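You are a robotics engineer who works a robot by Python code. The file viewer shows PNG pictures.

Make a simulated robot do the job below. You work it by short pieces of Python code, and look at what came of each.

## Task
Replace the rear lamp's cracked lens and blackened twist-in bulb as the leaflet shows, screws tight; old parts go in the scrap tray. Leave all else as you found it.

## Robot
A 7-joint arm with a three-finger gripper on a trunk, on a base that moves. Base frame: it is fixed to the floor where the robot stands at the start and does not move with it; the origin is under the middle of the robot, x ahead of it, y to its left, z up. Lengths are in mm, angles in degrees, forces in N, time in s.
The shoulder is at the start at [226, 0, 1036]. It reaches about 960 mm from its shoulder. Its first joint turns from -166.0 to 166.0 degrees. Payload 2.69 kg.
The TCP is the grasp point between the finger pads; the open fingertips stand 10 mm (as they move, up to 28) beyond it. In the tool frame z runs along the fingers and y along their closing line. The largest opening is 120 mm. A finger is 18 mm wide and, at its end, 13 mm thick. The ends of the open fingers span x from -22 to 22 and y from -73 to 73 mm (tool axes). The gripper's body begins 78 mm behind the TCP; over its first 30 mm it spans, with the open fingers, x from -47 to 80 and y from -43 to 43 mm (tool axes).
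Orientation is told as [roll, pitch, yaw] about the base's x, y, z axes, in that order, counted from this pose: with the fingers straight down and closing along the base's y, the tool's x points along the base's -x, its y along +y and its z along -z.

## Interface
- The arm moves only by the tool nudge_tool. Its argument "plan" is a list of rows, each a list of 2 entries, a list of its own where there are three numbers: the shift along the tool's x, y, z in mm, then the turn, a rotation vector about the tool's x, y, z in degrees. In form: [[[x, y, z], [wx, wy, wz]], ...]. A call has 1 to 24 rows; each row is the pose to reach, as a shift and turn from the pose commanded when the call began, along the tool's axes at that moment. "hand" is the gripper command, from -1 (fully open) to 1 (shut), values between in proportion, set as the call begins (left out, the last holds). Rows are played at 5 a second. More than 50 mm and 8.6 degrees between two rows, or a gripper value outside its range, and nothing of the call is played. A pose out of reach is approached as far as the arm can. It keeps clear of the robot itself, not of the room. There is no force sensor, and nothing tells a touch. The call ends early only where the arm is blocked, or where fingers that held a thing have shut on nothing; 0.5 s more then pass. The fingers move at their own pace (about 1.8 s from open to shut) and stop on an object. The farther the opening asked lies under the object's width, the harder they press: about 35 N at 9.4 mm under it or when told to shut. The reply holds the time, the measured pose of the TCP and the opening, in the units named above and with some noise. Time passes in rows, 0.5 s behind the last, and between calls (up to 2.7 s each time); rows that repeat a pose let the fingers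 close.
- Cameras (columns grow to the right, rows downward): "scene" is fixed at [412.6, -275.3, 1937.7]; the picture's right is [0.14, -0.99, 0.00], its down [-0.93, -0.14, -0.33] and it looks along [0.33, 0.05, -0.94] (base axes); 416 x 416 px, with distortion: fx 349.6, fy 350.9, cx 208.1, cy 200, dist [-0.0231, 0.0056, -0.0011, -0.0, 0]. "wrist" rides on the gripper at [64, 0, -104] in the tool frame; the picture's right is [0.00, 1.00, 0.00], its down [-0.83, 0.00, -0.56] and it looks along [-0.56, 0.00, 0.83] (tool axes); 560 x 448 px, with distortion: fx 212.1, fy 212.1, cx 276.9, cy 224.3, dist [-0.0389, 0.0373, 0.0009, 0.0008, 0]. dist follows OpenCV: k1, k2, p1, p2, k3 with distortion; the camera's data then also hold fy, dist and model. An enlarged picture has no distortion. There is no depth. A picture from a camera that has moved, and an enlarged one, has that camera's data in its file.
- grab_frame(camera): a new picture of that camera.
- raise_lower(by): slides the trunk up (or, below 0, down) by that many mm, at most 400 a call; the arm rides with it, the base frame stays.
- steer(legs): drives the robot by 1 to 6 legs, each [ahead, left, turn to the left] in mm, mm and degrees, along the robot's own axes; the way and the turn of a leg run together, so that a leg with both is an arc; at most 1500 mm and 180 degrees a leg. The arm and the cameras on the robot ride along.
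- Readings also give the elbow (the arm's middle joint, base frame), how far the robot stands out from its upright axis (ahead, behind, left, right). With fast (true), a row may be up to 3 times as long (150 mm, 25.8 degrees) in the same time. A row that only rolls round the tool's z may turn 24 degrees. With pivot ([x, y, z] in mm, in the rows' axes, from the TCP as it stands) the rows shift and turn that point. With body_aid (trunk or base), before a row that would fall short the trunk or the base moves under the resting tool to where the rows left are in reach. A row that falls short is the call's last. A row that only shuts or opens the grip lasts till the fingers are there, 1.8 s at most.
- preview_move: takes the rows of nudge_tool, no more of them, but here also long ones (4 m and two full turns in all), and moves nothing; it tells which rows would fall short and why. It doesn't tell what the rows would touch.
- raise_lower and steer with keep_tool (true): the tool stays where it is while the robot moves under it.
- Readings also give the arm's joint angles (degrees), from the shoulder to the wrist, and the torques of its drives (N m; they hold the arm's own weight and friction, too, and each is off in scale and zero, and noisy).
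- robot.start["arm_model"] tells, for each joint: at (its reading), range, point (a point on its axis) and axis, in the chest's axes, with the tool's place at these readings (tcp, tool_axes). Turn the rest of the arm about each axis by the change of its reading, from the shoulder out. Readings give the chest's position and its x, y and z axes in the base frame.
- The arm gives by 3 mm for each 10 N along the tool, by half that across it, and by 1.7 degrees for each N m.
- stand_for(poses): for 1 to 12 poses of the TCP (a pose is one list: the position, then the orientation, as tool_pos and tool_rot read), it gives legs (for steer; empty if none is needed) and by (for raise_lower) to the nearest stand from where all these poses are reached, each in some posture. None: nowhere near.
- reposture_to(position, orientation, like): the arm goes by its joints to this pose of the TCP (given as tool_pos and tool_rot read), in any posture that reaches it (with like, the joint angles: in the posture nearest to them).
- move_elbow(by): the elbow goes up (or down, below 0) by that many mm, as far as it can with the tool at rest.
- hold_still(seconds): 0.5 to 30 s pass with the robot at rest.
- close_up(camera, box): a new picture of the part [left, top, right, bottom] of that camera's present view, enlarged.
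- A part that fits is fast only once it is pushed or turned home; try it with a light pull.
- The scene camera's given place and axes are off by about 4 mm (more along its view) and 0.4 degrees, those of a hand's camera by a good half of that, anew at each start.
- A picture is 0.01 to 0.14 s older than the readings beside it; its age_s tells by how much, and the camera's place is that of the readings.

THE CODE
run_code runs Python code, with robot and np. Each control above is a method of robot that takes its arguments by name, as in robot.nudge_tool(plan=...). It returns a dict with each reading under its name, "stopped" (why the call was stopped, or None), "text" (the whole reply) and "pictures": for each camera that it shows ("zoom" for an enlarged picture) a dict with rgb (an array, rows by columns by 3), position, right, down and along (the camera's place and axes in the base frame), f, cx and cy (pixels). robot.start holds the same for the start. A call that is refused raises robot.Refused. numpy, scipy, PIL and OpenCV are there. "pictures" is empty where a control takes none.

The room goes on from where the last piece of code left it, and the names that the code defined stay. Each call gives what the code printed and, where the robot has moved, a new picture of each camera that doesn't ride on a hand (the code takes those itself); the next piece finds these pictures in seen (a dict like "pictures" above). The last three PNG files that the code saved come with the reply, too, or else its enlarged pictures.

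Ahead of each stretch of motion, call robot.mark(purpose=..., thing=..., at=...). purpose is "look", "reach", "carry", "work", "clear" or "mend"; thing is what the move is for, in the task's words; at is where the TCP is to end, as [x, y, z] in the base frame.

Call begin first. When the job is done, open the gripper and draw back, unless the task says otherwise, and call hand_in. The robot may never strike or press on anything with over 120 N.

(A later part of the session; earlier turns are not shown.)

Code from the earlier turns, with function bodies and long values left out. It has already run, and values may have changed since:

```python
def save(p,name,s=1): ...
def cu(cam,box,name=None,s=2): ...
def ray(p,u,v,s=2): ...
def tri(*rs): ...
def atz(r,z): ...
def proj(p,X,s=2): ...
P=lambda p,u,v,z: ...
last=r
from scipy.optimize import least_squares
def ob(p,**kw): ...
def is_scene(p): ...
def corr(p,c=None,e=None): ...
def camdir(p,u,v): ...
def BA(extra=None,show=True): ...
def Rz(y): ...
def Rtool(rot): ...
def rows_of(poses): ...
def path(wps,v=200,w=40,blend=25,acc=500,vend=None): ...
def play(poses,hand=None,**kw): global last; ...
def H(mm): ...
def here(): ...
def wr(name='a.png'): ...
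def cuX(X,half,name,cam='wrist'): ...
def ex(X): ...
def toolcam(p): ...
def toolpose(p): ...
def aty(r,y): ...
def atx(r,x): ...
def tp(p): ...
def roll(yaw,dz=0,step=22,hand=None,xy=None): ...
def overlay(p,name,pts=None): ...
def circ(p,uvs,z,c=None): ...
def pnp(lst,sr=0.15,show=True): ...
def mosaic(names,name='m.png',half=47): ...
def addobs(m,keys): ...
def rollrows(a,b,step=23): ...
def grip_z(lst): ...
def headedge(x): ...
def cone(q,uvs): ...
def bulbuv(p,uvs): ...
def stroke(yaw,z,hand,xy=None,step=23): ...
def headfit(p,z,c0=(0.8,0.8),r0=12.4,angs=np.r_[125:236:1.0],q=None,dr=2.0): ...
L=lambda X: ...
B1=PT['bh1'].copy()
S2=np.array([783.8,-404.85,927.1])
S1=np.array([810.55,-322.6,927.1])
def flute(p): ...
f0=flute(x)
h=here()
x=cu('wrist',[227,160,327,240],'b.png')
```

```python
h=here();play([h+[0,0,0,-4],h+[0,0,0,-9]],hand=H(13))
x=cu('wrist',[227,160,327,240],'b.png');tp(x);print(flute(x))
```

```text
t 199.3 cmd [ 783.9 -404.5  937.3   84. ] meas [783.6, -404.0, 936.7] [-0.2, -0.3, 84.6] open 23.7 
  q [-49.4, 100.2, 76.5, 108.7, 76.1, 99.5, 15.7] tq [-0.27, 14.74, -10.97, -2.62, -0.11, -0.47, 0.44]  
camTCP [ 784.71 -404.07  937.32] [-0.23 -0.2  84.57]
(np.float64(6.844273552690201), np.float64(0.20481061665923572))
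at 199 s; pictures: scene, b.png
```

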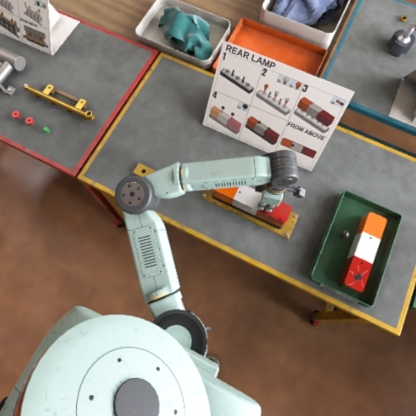

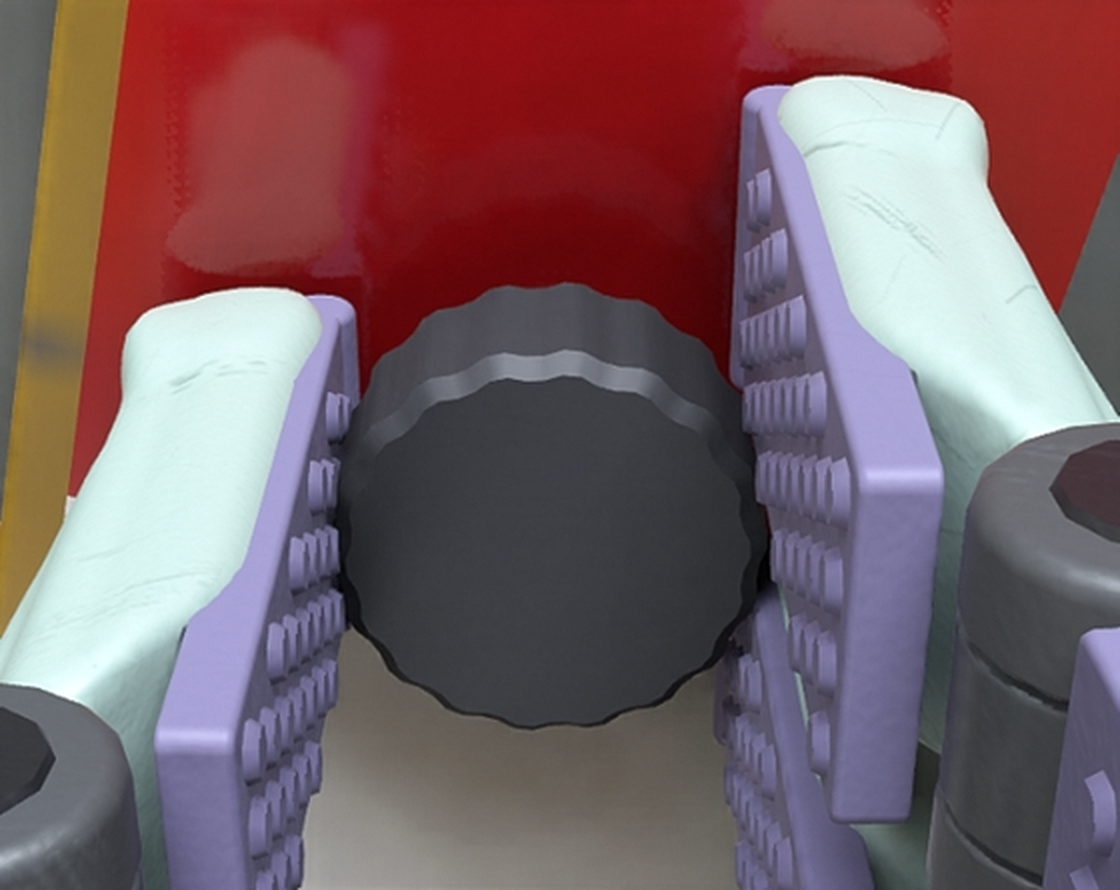

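```python
h=here()
robot.mark(purpose='reach',thing='left lens screw',at=[B1[0],B1[1],864.8])
pp=path([[h[0],h[1],980,100],[B1[0]-14,B1[1]-70,962,246],[B1[0]-.3,B1[1]+.2,915,252],[B1[0]-.3,B1[1]+.2,864.8,252]],v=220,w=42,blend=28,vend=250);print(len(pp))
if len(pp)>23:
    pp=path([[h[0],h[1],980,100],[B1[0]-14,B1[1]-70,962,246],[B1[0]-.3,B1[1]+.2,915,252],[B1[0]-.3,B1[1]+.2,864.8,252]],v=220,w=70,blend=28,vend=250)
    play([h]+list(pp),hand=H(40),fast=True)
else: play([h]+list(pp),hand=H(40))
x=cu('wrist',[227,160,327,240],'a.png');tp(x)
sZ=cu('scene',[222,168,288,234],'b.png')
```

```text
26
t 203.8 cmd [850.45 -38.74 864.8  252.  ] meas [850.4, -40.5, 866.6] [0.0, -0.2, -108.1] open 39.4 
  q [-88.7, 103.4, 92.1, 99.5, 76.8, 85.8, -100.3] tq [-1.53, 17.08, -11.39, -2.31, -0.15, 0.08, 0.1]  
camTCP [849.1  -38.92 865.05] [  -0.13   -0.13 -108.01]
at 204 s; pictures: scene, a.png, b.png
```

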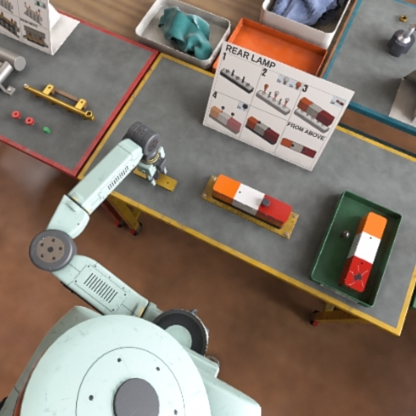

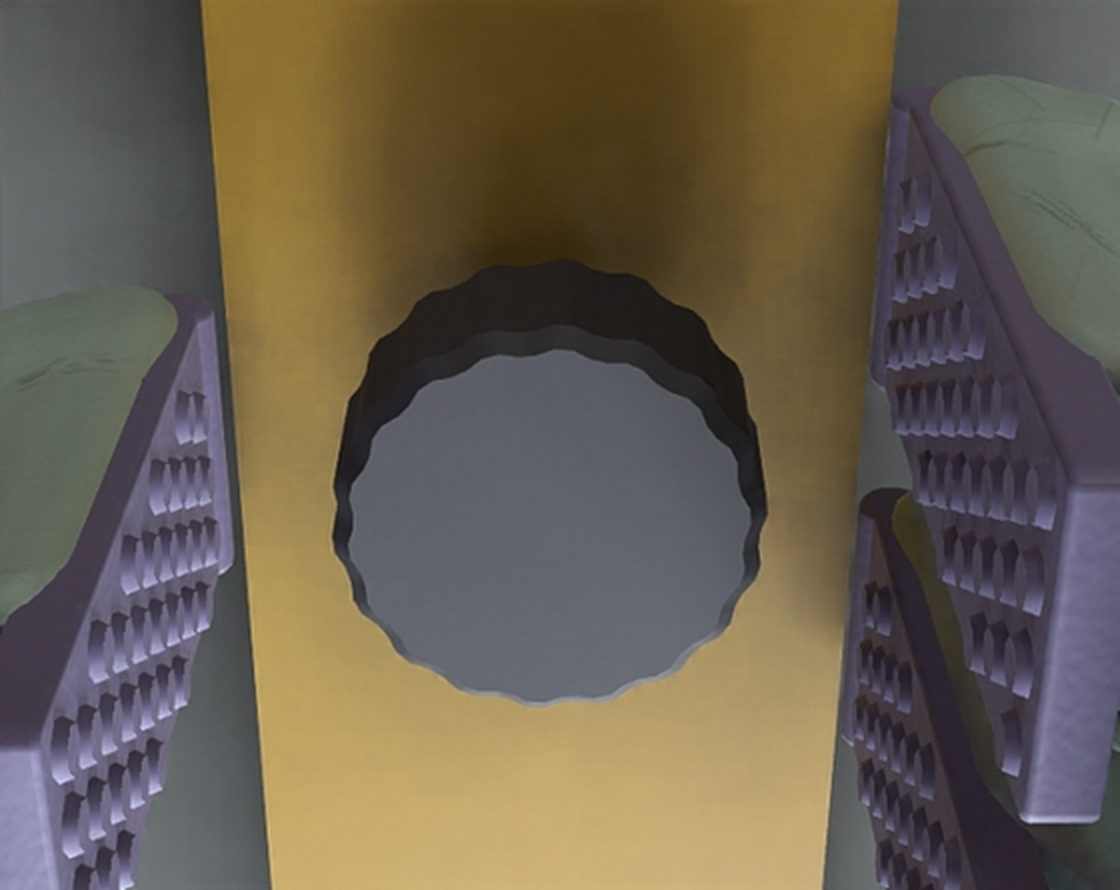

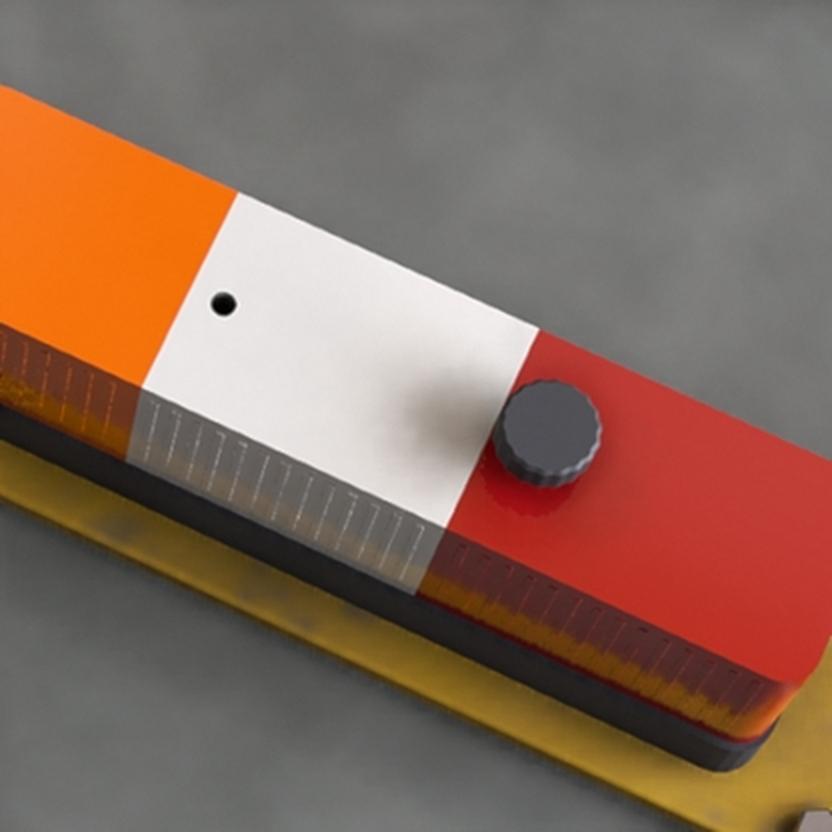

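```python
h=here()
robot.mark(purpose='carry',thing='left lens screw',at=[S1[0],S1[1],942.5])
pp=path([[h[0],h[1],920,252],[838,-130,982,260],[S1[0]-.4,S1[1]+.7,992,277],[S1[0]-.4,S1[1]+.7,970,277]],v=220,blend=32,acc=300,vend=300);print(len(pp))
play([h]+list(pp),hand=H(15))
wY=cu('wrist',[227,160,327,240],'a.png');tp(wY)
m=mosaic(['oc1','oc2','of1','of2'])
```

```text
12
t 207.4 cmd [ 810.15 -321.9   970.    277.  ] meas [808.4, -322.4, 970.9] [-0.2, -0.2, -83.1] open 24.4 
  q [-63.0, 114.3, 81.9, 107.0, 64.2, 90.0, -160.9] tq [-1.86, 14.12, -10.13, -4.22, -0.17, 0.08, 0.19]  
camTCP [ 808.19 -324.    969.75] [ -0.23  -0.23 -83.13]
at 207 s; pictures: scene, a.png, m.png
```

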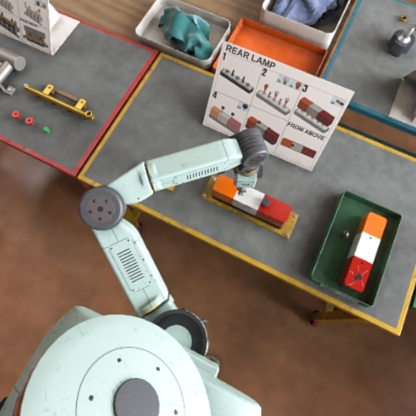

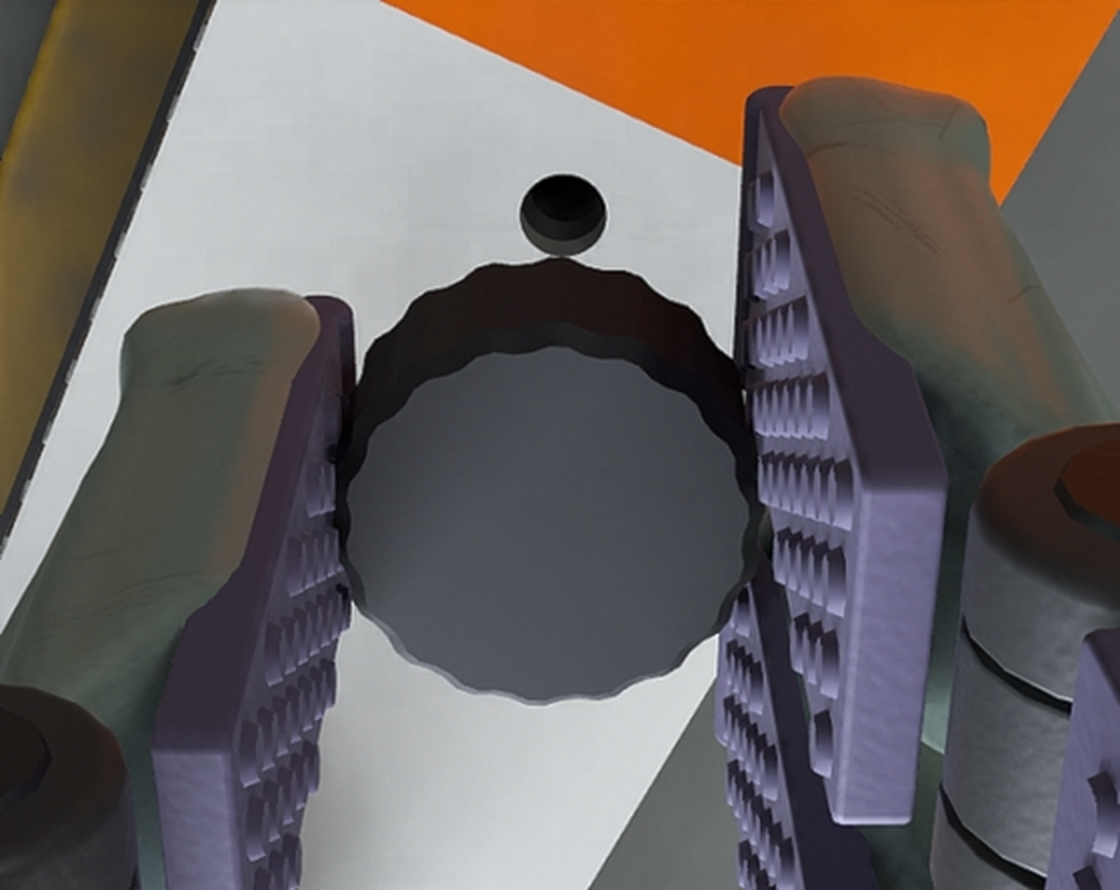

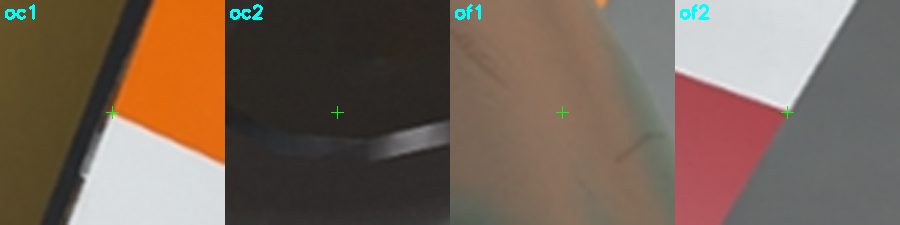

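```python
e=pnp([m[k] for k in('oc1','of2')]);t,R=toolpose(corr(wY,e))
hw=atz(ray(corr(wY,None,e),563,215),909.36);print('hole',hw,R.T@(hw-t),'post',R.T@(np.r_[S1[:2],906]-t))
tc=toolcam(wY)
for z in (10,10.8,12): print(circ(wY,[(562,347),(630,361),(690,397),(729,449),(746,510),(740,572),(711,630),(663,673),(600,696),(532,700),(465,686),(406,654),(366,603),(348,542),(354,480),(383,422),(430,378),(495,352)],z,tc))
```

```text
PnP grip centre [ 809.57 -322.65  970.04] [ -0.2   -0.25 -83.19] at tip [ 809.51 -322.75  950.04] res [ 0.22 -0.08 -0.24  0.11]
hole [ 810.55 -323.24  909.36] [ 0.76  1.72 60.68] post [ 1.41  1.81 64.03]
(array([ 2.02,  0.86, 10.  ]), np.float64(11.39858548674846), np.float64(0.09740411656264032))
(array([ 1.57,  0.86, 10.8 ]), np.float64(11.477288186829876), np.float64(0.09807665325427105))
(array([ 0.9 ,  0.85, 12.  ]), np.float64(11.595342236951998), np.float64(0.09908545829171589))
at 207 s; pictures: none, as the robot has not moved
```

```python
tx,ty=811.0,-322.4
play(path([[tx,ty,955,277],[tx,ty,939.9,277]],v=55,acc=200,blend=4))
m=mosaic(['oc1','of2']);g=grip_z(list(m.values()));print(g)
x=cu('wrist',[227,160,327,240],'a.png');tp(x)
if g[2]<942.6:
    robot.mark(purpose='work',thing='left lens screw',at=[S1[0],S1[1],938])
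    h=here();play(rollrows(h,np.array([810.8,-322.5,939.0,-51])))
    m=mosaic(['oc1','of1','oc2']);print(grip_z([m['oc1'],m['oc2']]))
    x=cu('wrist',[227,160,327,240],'b.png');tp(x)
```

```text
t 208.6 cmd [ 811.  -322.4  939.9  277. ] meas [810.0, -322.8, 942.9] [-0.2, -0.2, -83.2] open 24.4 
  q [-62.6, 112.0, 84.3, 108.7, 67.1, 88.1, -161.7] tq [-0.98, 13.36, -8.36, -4.43, 0.34, -0.26, 0.16]  
[ 810.68 -322.99  941.86]
camTCP [ 810.13 -323.61  941.94] [ -0.2   -0.12 -83.22]
t 212.2 cmd [ 810.8 -322.5  939.   -51. ] meas [811.0, -322.3, 941.1] [0.0, -0.3, -50.8] open 24.4 
  q [-59.8, 97.3, 74.2, 108.9, 77.8, 102.1, 161.2] tq [-1.26, 14.07, -9.38, -1.91, -0.08, 0.24, 0.06]  
[ 810.66 -322.94  941.23]
camTCP [ 810.26 -323.61  941.3 ] [ -0.07  -0.18 -50.91]
at 212 s; pictures: scene, a.png, m.png, b.png
```

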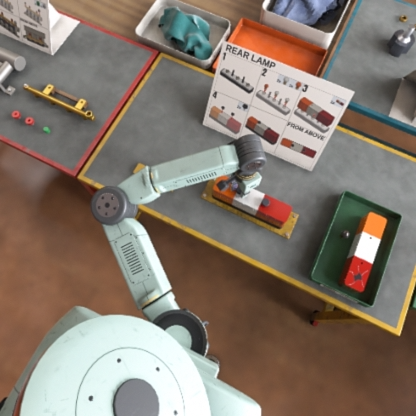

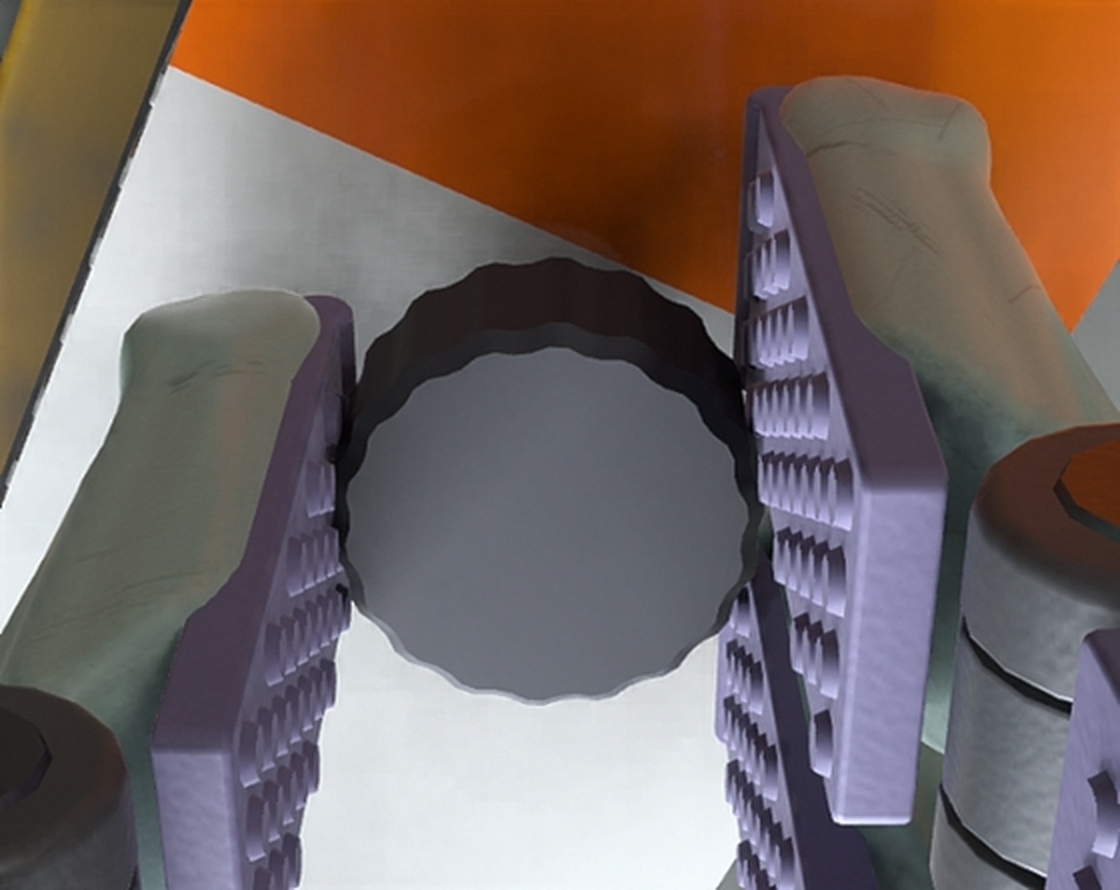

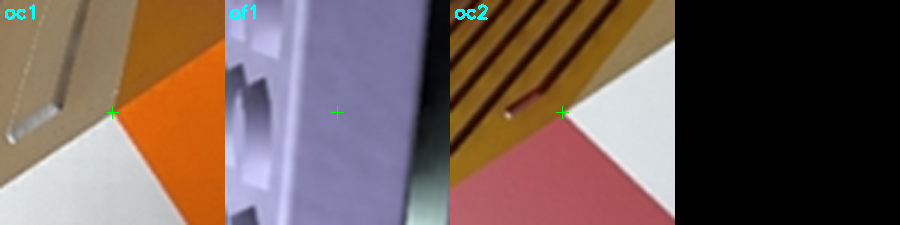

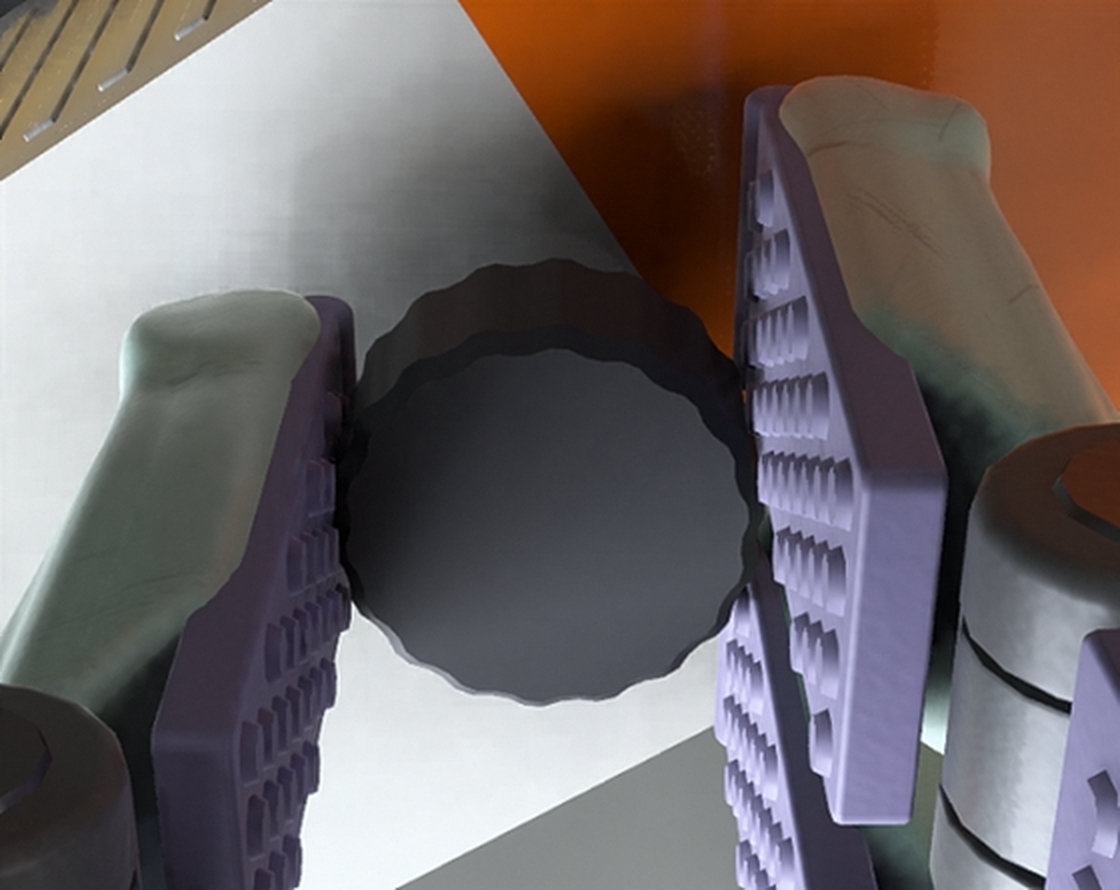

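```python
for i in range(3):
    z=941.0-i*0.95
    robot.mark(purpose='work',thing='left lens screw',at=[S1[0],S1[1],z-1])
    stroke(278,z,H(36))
    stroke(-51,z-1.5,H(15))
    m=mosaic(['oc1','oc2'],'/tmp/m.png');print('stroke',i+2,grip_z(list(m.values())))
    if last['joint torques'][6]>0.35: break
x=cu('wrist',[227,160,327,240],'a.png')
if last['joint torques'][6]<0.35:
    stroke(215,938.2,H(36))
    stroke(45,937.3,H(13))
    x=cu('wrist',[227,160,327,240],'b.png');tp(x);print(flute(x))
```

```text
t 216.2 cmd [ 810.8 -322.5  941.   278. ] meas [811.3, -322.4, 941.1] [0.2, 0.0, -81.8] open 35.6 
  q [-62.4, 111.6, 83.7, 108.7, 67.7, 88.8, -163.4] tq [-1.46, 14.9, -10.08, -3.7, -0.26, 0.11, 0.11]  
t 220.6 cmd [ 810.8 -322.5  939.5  -51. ] meas [810.8, -323.0, 939.8] [0.0, 0.0, -50.8] open 24.1 
  q [-60.3, 99.7, 75.9, 108.8, 76.1, 99.9, 161.9] tq [-1.08, 15.17, -10.8, -2.42, -0.08, 0.33, 0.2]  
stroke 2 [ 810.78 -323.11  940.18]
t 224.8 cmd [ 810.8  -322.5   940.05  278.  ] meas [810.4, -323.4, 939.4] [0.1, 0.2, -81.9] open 35.5 
  q [-62.6, 114.1, 85.6, 108.9, 66.0, 86.4, -162.6] tq [-1.06, 14.8, -10.08, -4.74, -0.31, 0.2, 0.14]  
t 229.3 cmd [ 810.8  -322.5   938.55  -51.  ] meas [810.1, -322.9, 939.3] [0.0, -0.1, -51.1] open 24.1 
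  q [-60.0, 98.2, 74.9, 108.9, 77.2, 101.3, 161.7] tq [-1.32, 14.72, -10.59, -1.28, -0.76, 0.75, 0.15]  
stroke 3 [ 810.82 -323.26  939.1 ]
t 233.4 cmd [ 810.8 -322.5  939.1  278. ] meas [809.6, -322.7, 939.6] [0.2, 0.0, -81.8] open 35.7 
  q [-62.5, 111.2, 83.9, 109.0, 68.1, 88.6, -163.7] tq [-1.89, 15.16, -10.55, -3.87, -0.26, 0.12, 0.11]  
t 237.8 cmd [ 810.8 -322.5  937.6  -51. ] meas [810.0, -322.6, 939.0] [-0.1, -0.2, -51.2] open 24.5 
  q [-60.4, 99.4, 76.1, 109.1, 76.4, 99.7, 162.1] tq [-1.2, 14.67, -9.88, -2.54, -0.11, 0.36, 0.08]  
stroke 4 [ 810.62 -322.98  938.81]
t 241.5 cmd [ 810.8 -322.5  938.2  215. ] meas [809.8, -322.6, 937.8] [0.2, -0.1, -144.6] open 36.2 
  q [-62.3, 109.4, 83.0, 109.0, 69.4, 90.0, -101.4] tq [-0.92, 14.94, -10.09, -3.91, -0.19, 0.08, 0.19]  
t 244.6 cmd [ 810.8 -322.5  937.3   45. ] meas [809.8, -322.1, 937.3] [-0.1, -0.1, 45.4] open 23.9 
  q [-60.4, 99.9, 76.4, 109.0, 76.1, 99.5, 65.6] tq [-0.88, 15.58, -10.75, -2.21, -0.22, -0.05, 0.41]  
camTCP [ 811.4  -323.56  936.94] [-0.04 -0.13 45.35]
(np.float64(-9.847527864132005), np.float64(0.20952677411601092))
at 245 s; pictures: scene, m.png, a.png, b.png
```

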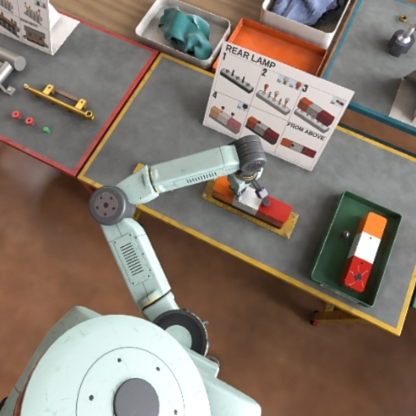

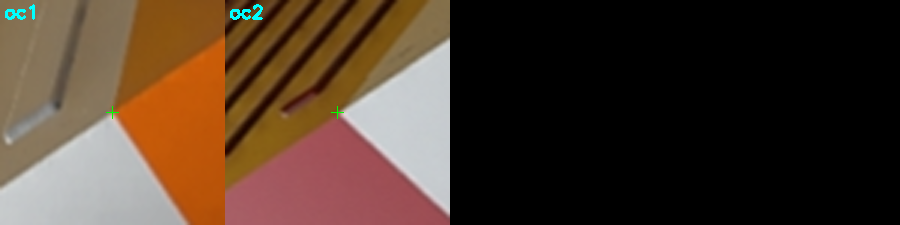

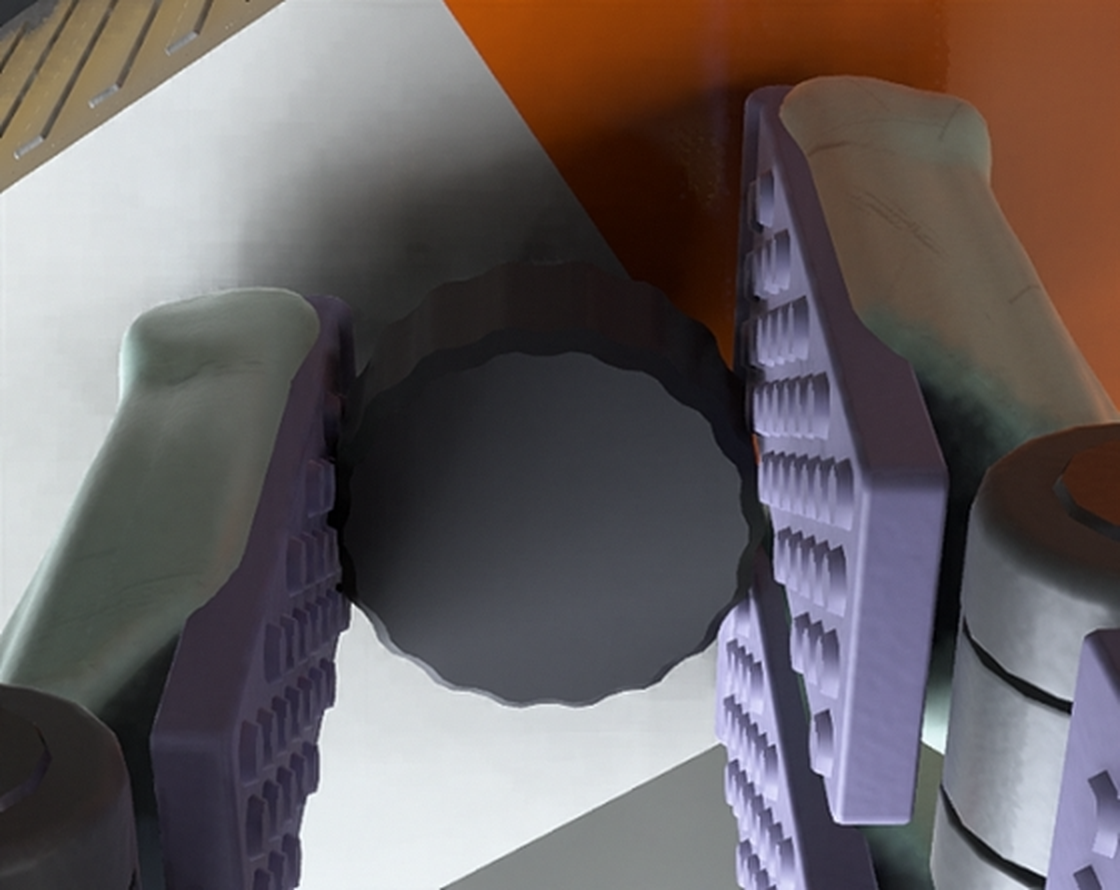

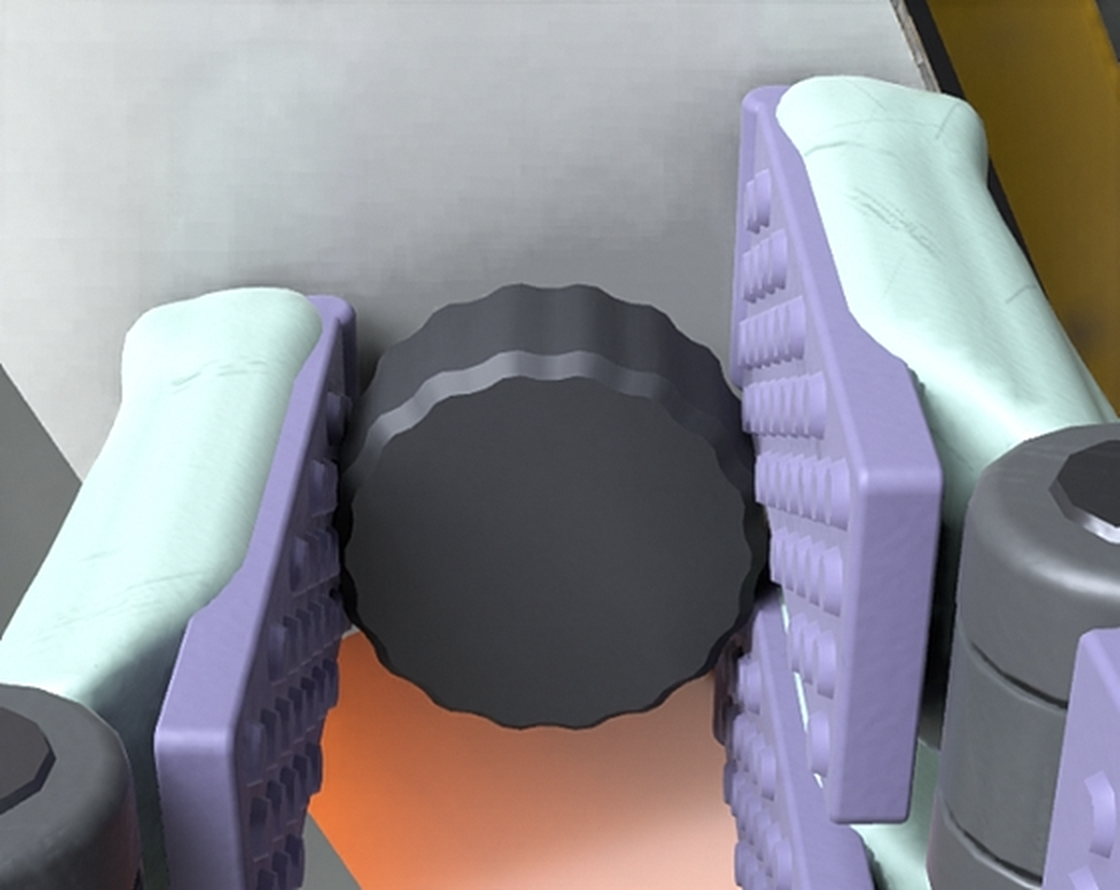

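```python
f0=flute(x)[0]
for i in range(3):
    h=here();play([h+[0,0,0,-6],h+[0,0,0,-13]])
    x=cu('wrist',[227,160,327,240],'b.png');f1=flute(x)[0];slip=(f0-f1+3)%20-3;f0=f1;print('slip',slip)
    if slip>10.5: break
```

```text
t 245.5 cmd [ 810.8 -322.5  937.3   32. ] meas [810.6, -322.6, 937.4] [0.1, -0.1, 32.8] open 23.9 
  q [-60.9, 101.7, 77.6, 109.1, 74.9, 97.6, 78.7] tq [-0.75, 14.63, -10.66, -2.52, -0.21, 0.18, 0.52]  
slip 4.056172768382611
t 246.3 cmd [ 810.8 -322.5  937.3   19. ] meas [810.3, -322.7, 937.3] [0.2, -0.1, 19.7] open 23.9 
  q [-60.6, 100.6, 76.9, 109.1, 75.6, 98.8, 91.5] tq [-0.44, 14.72, -11.17, -2.26, -0.13, 0.09, 0.47]  
slip 8.480417390946096
t 247.1 cmd [ 810.8 -322.5  937.3    6. ] meas [810.3, -322.7, 937.3] [0.1, -0.1, 6.8] open 23.9 
  q [-60.3, 99.6, 76.2, 109.1, 76.4, 99.9, 104.1] tq [-0.66, 15.07, -10.83, -2.27, -0.1, 0.13, 0.58]  
slip 12.54277085778931
at 247 s; pictures: scene, b.png
```

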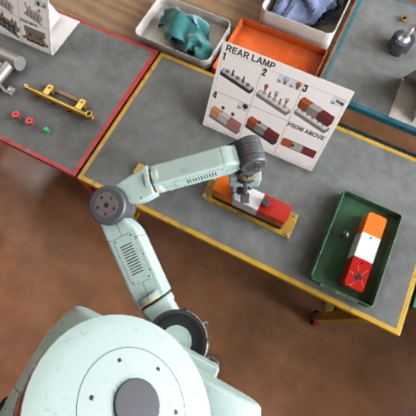

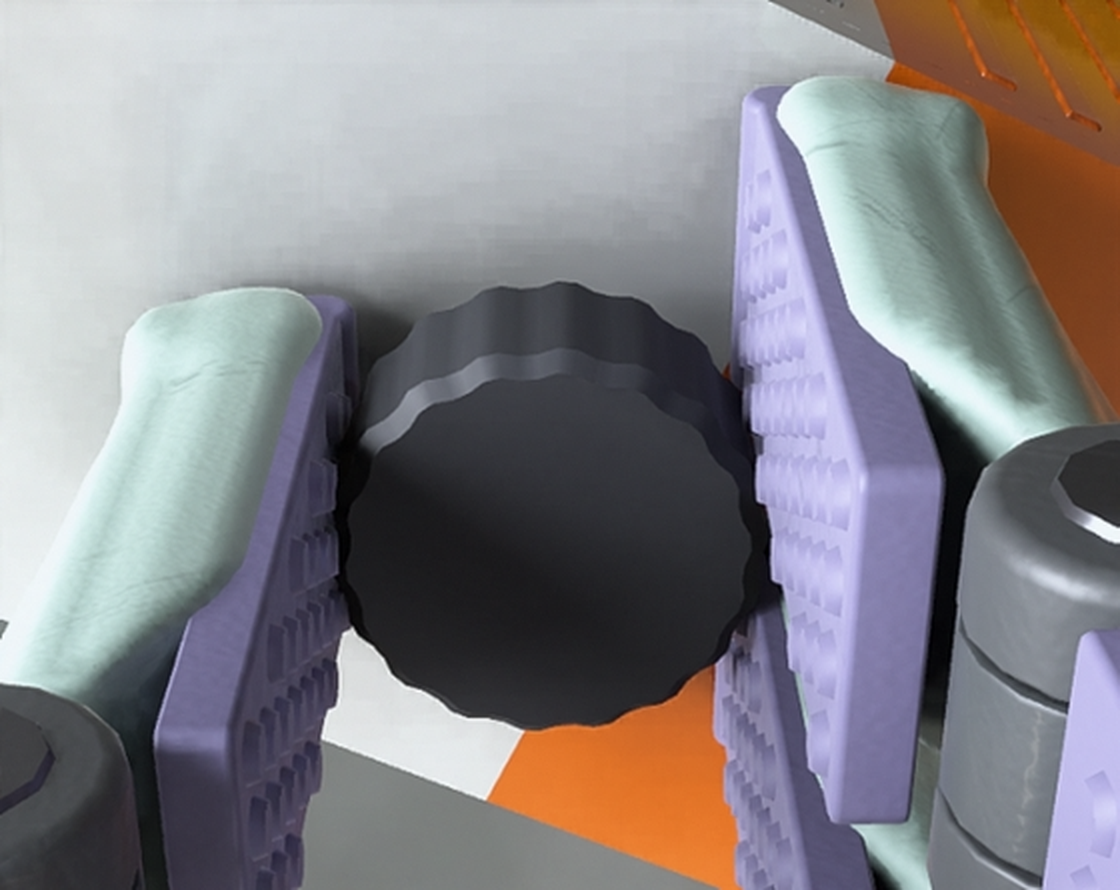

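```python
h=here()
robot.mark(purpose='clear',thing='rear lamp',at=[780,-170,1025])
play([h],hand=H(38))
play(path([[h[0],h[1],1005,h[3]],[780,-170,1025,h[3]]],v=200,blend=35),hand=-1)
x=cu('scene',[222,168,288,234],'a.png')
y=cu('scene',[115,30,416,331],'b.png')
wr('c.png');
```

```text
t 247.8 cmd [ 810.8 -322.5  937.3    6. ] meas [810.4, -322.7, 937.4] [0.2, -0.1, 6.2] open 37.6 
  q [-60.3, 99.5, 76.1, 109.1, 76.4, 99.9, 104.6] tq [-1.78, 14.86, -10.57, -2.43, -0.25, 0.24, 0.19]  
t 249.8 cmd [ 780. -170. 1025.    6.] meas [779.9, -167.3, 1025.9] [-0.1, 0.2, 6.2] open 119.5 
  q [-83.6, 107.0, 66.9, 109.6, 65.3, 104.8, 122.9] tq [-1.42, 14.73, -10.01, -4.01, -0.31, 0.27, 0.13]
at 250 s; pictures: scene, a.png, b.png, c.png
```

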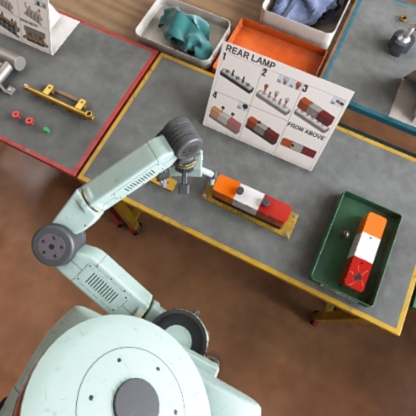

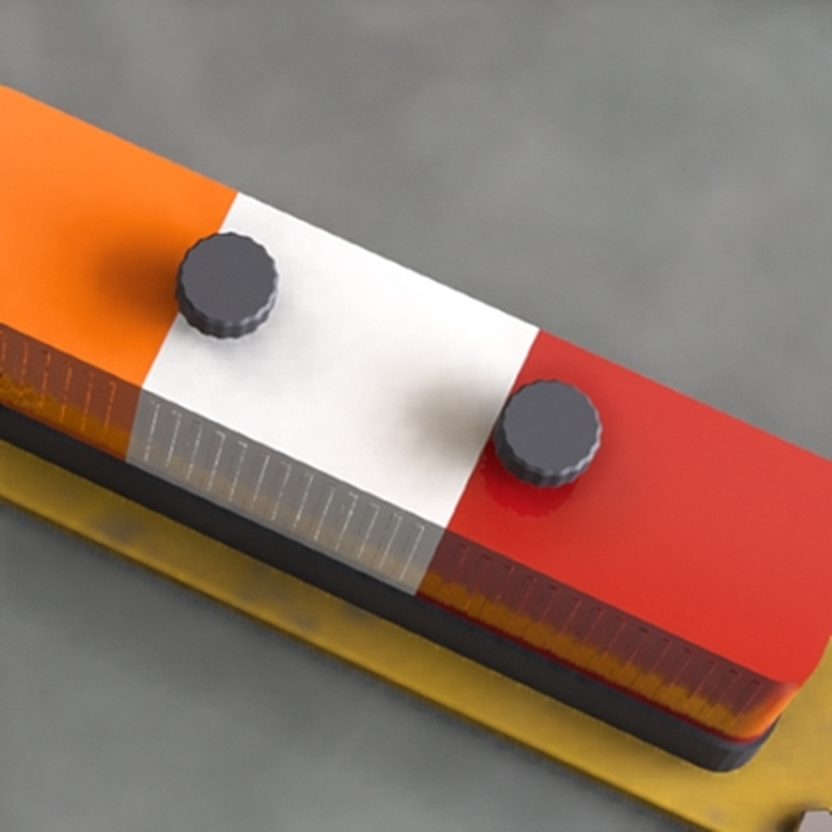

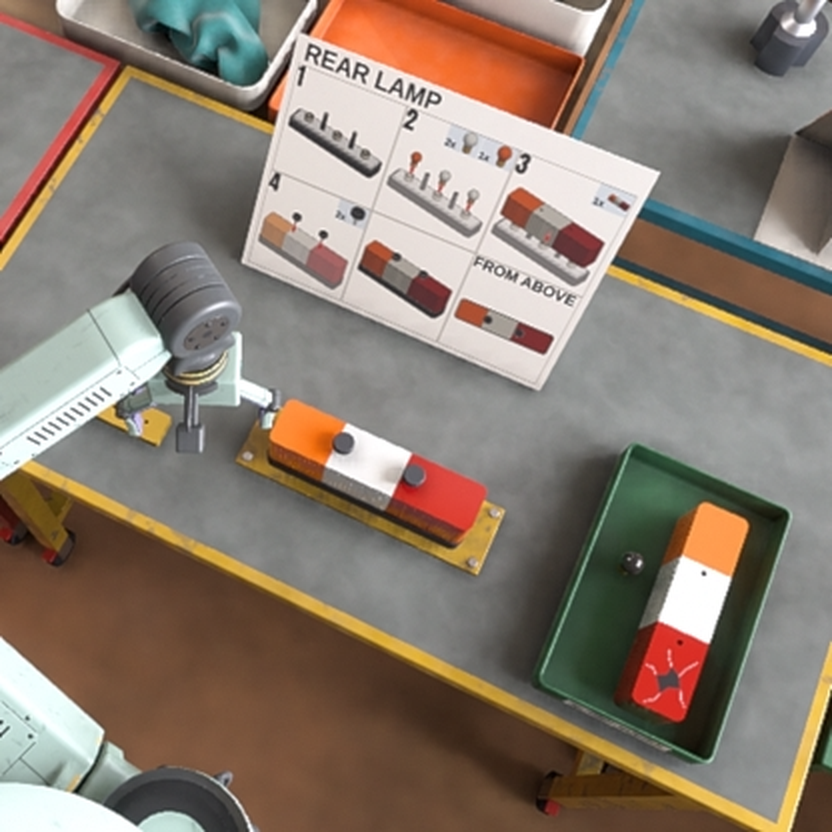

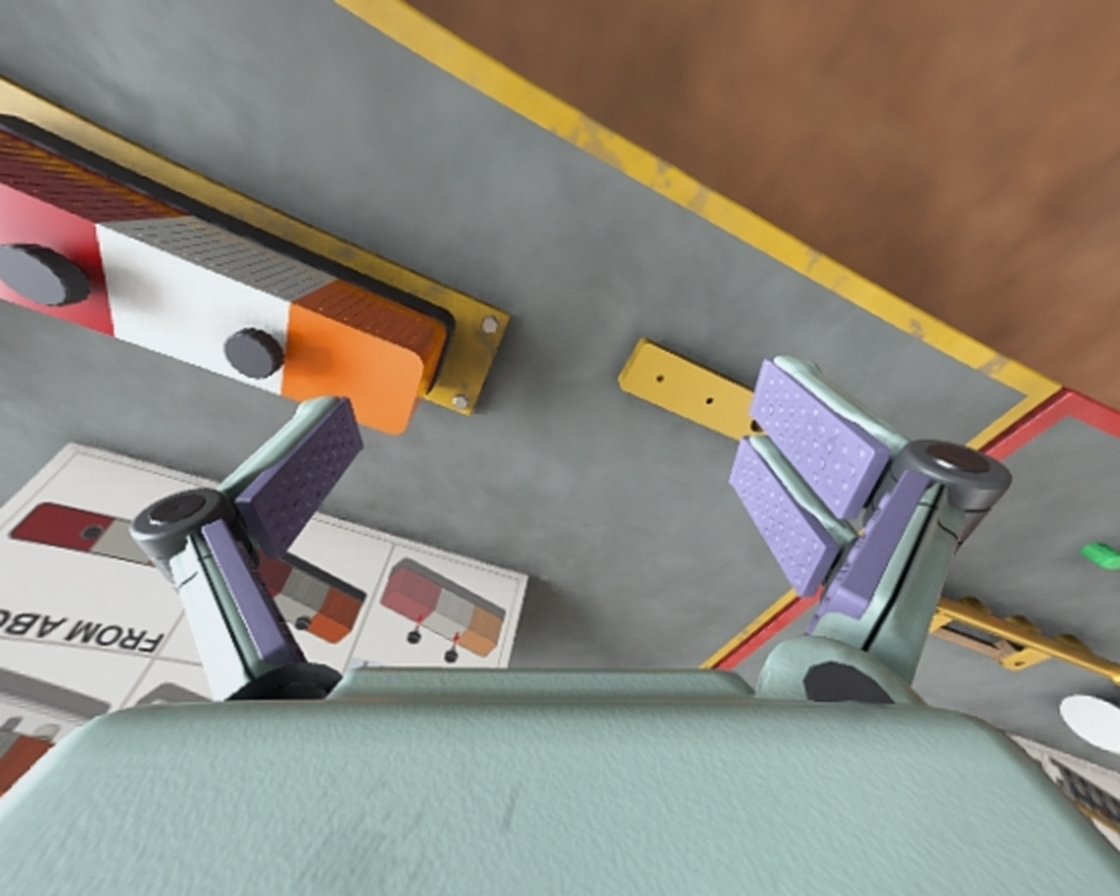

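Request:
hand_in()

```text
Handed in.
```

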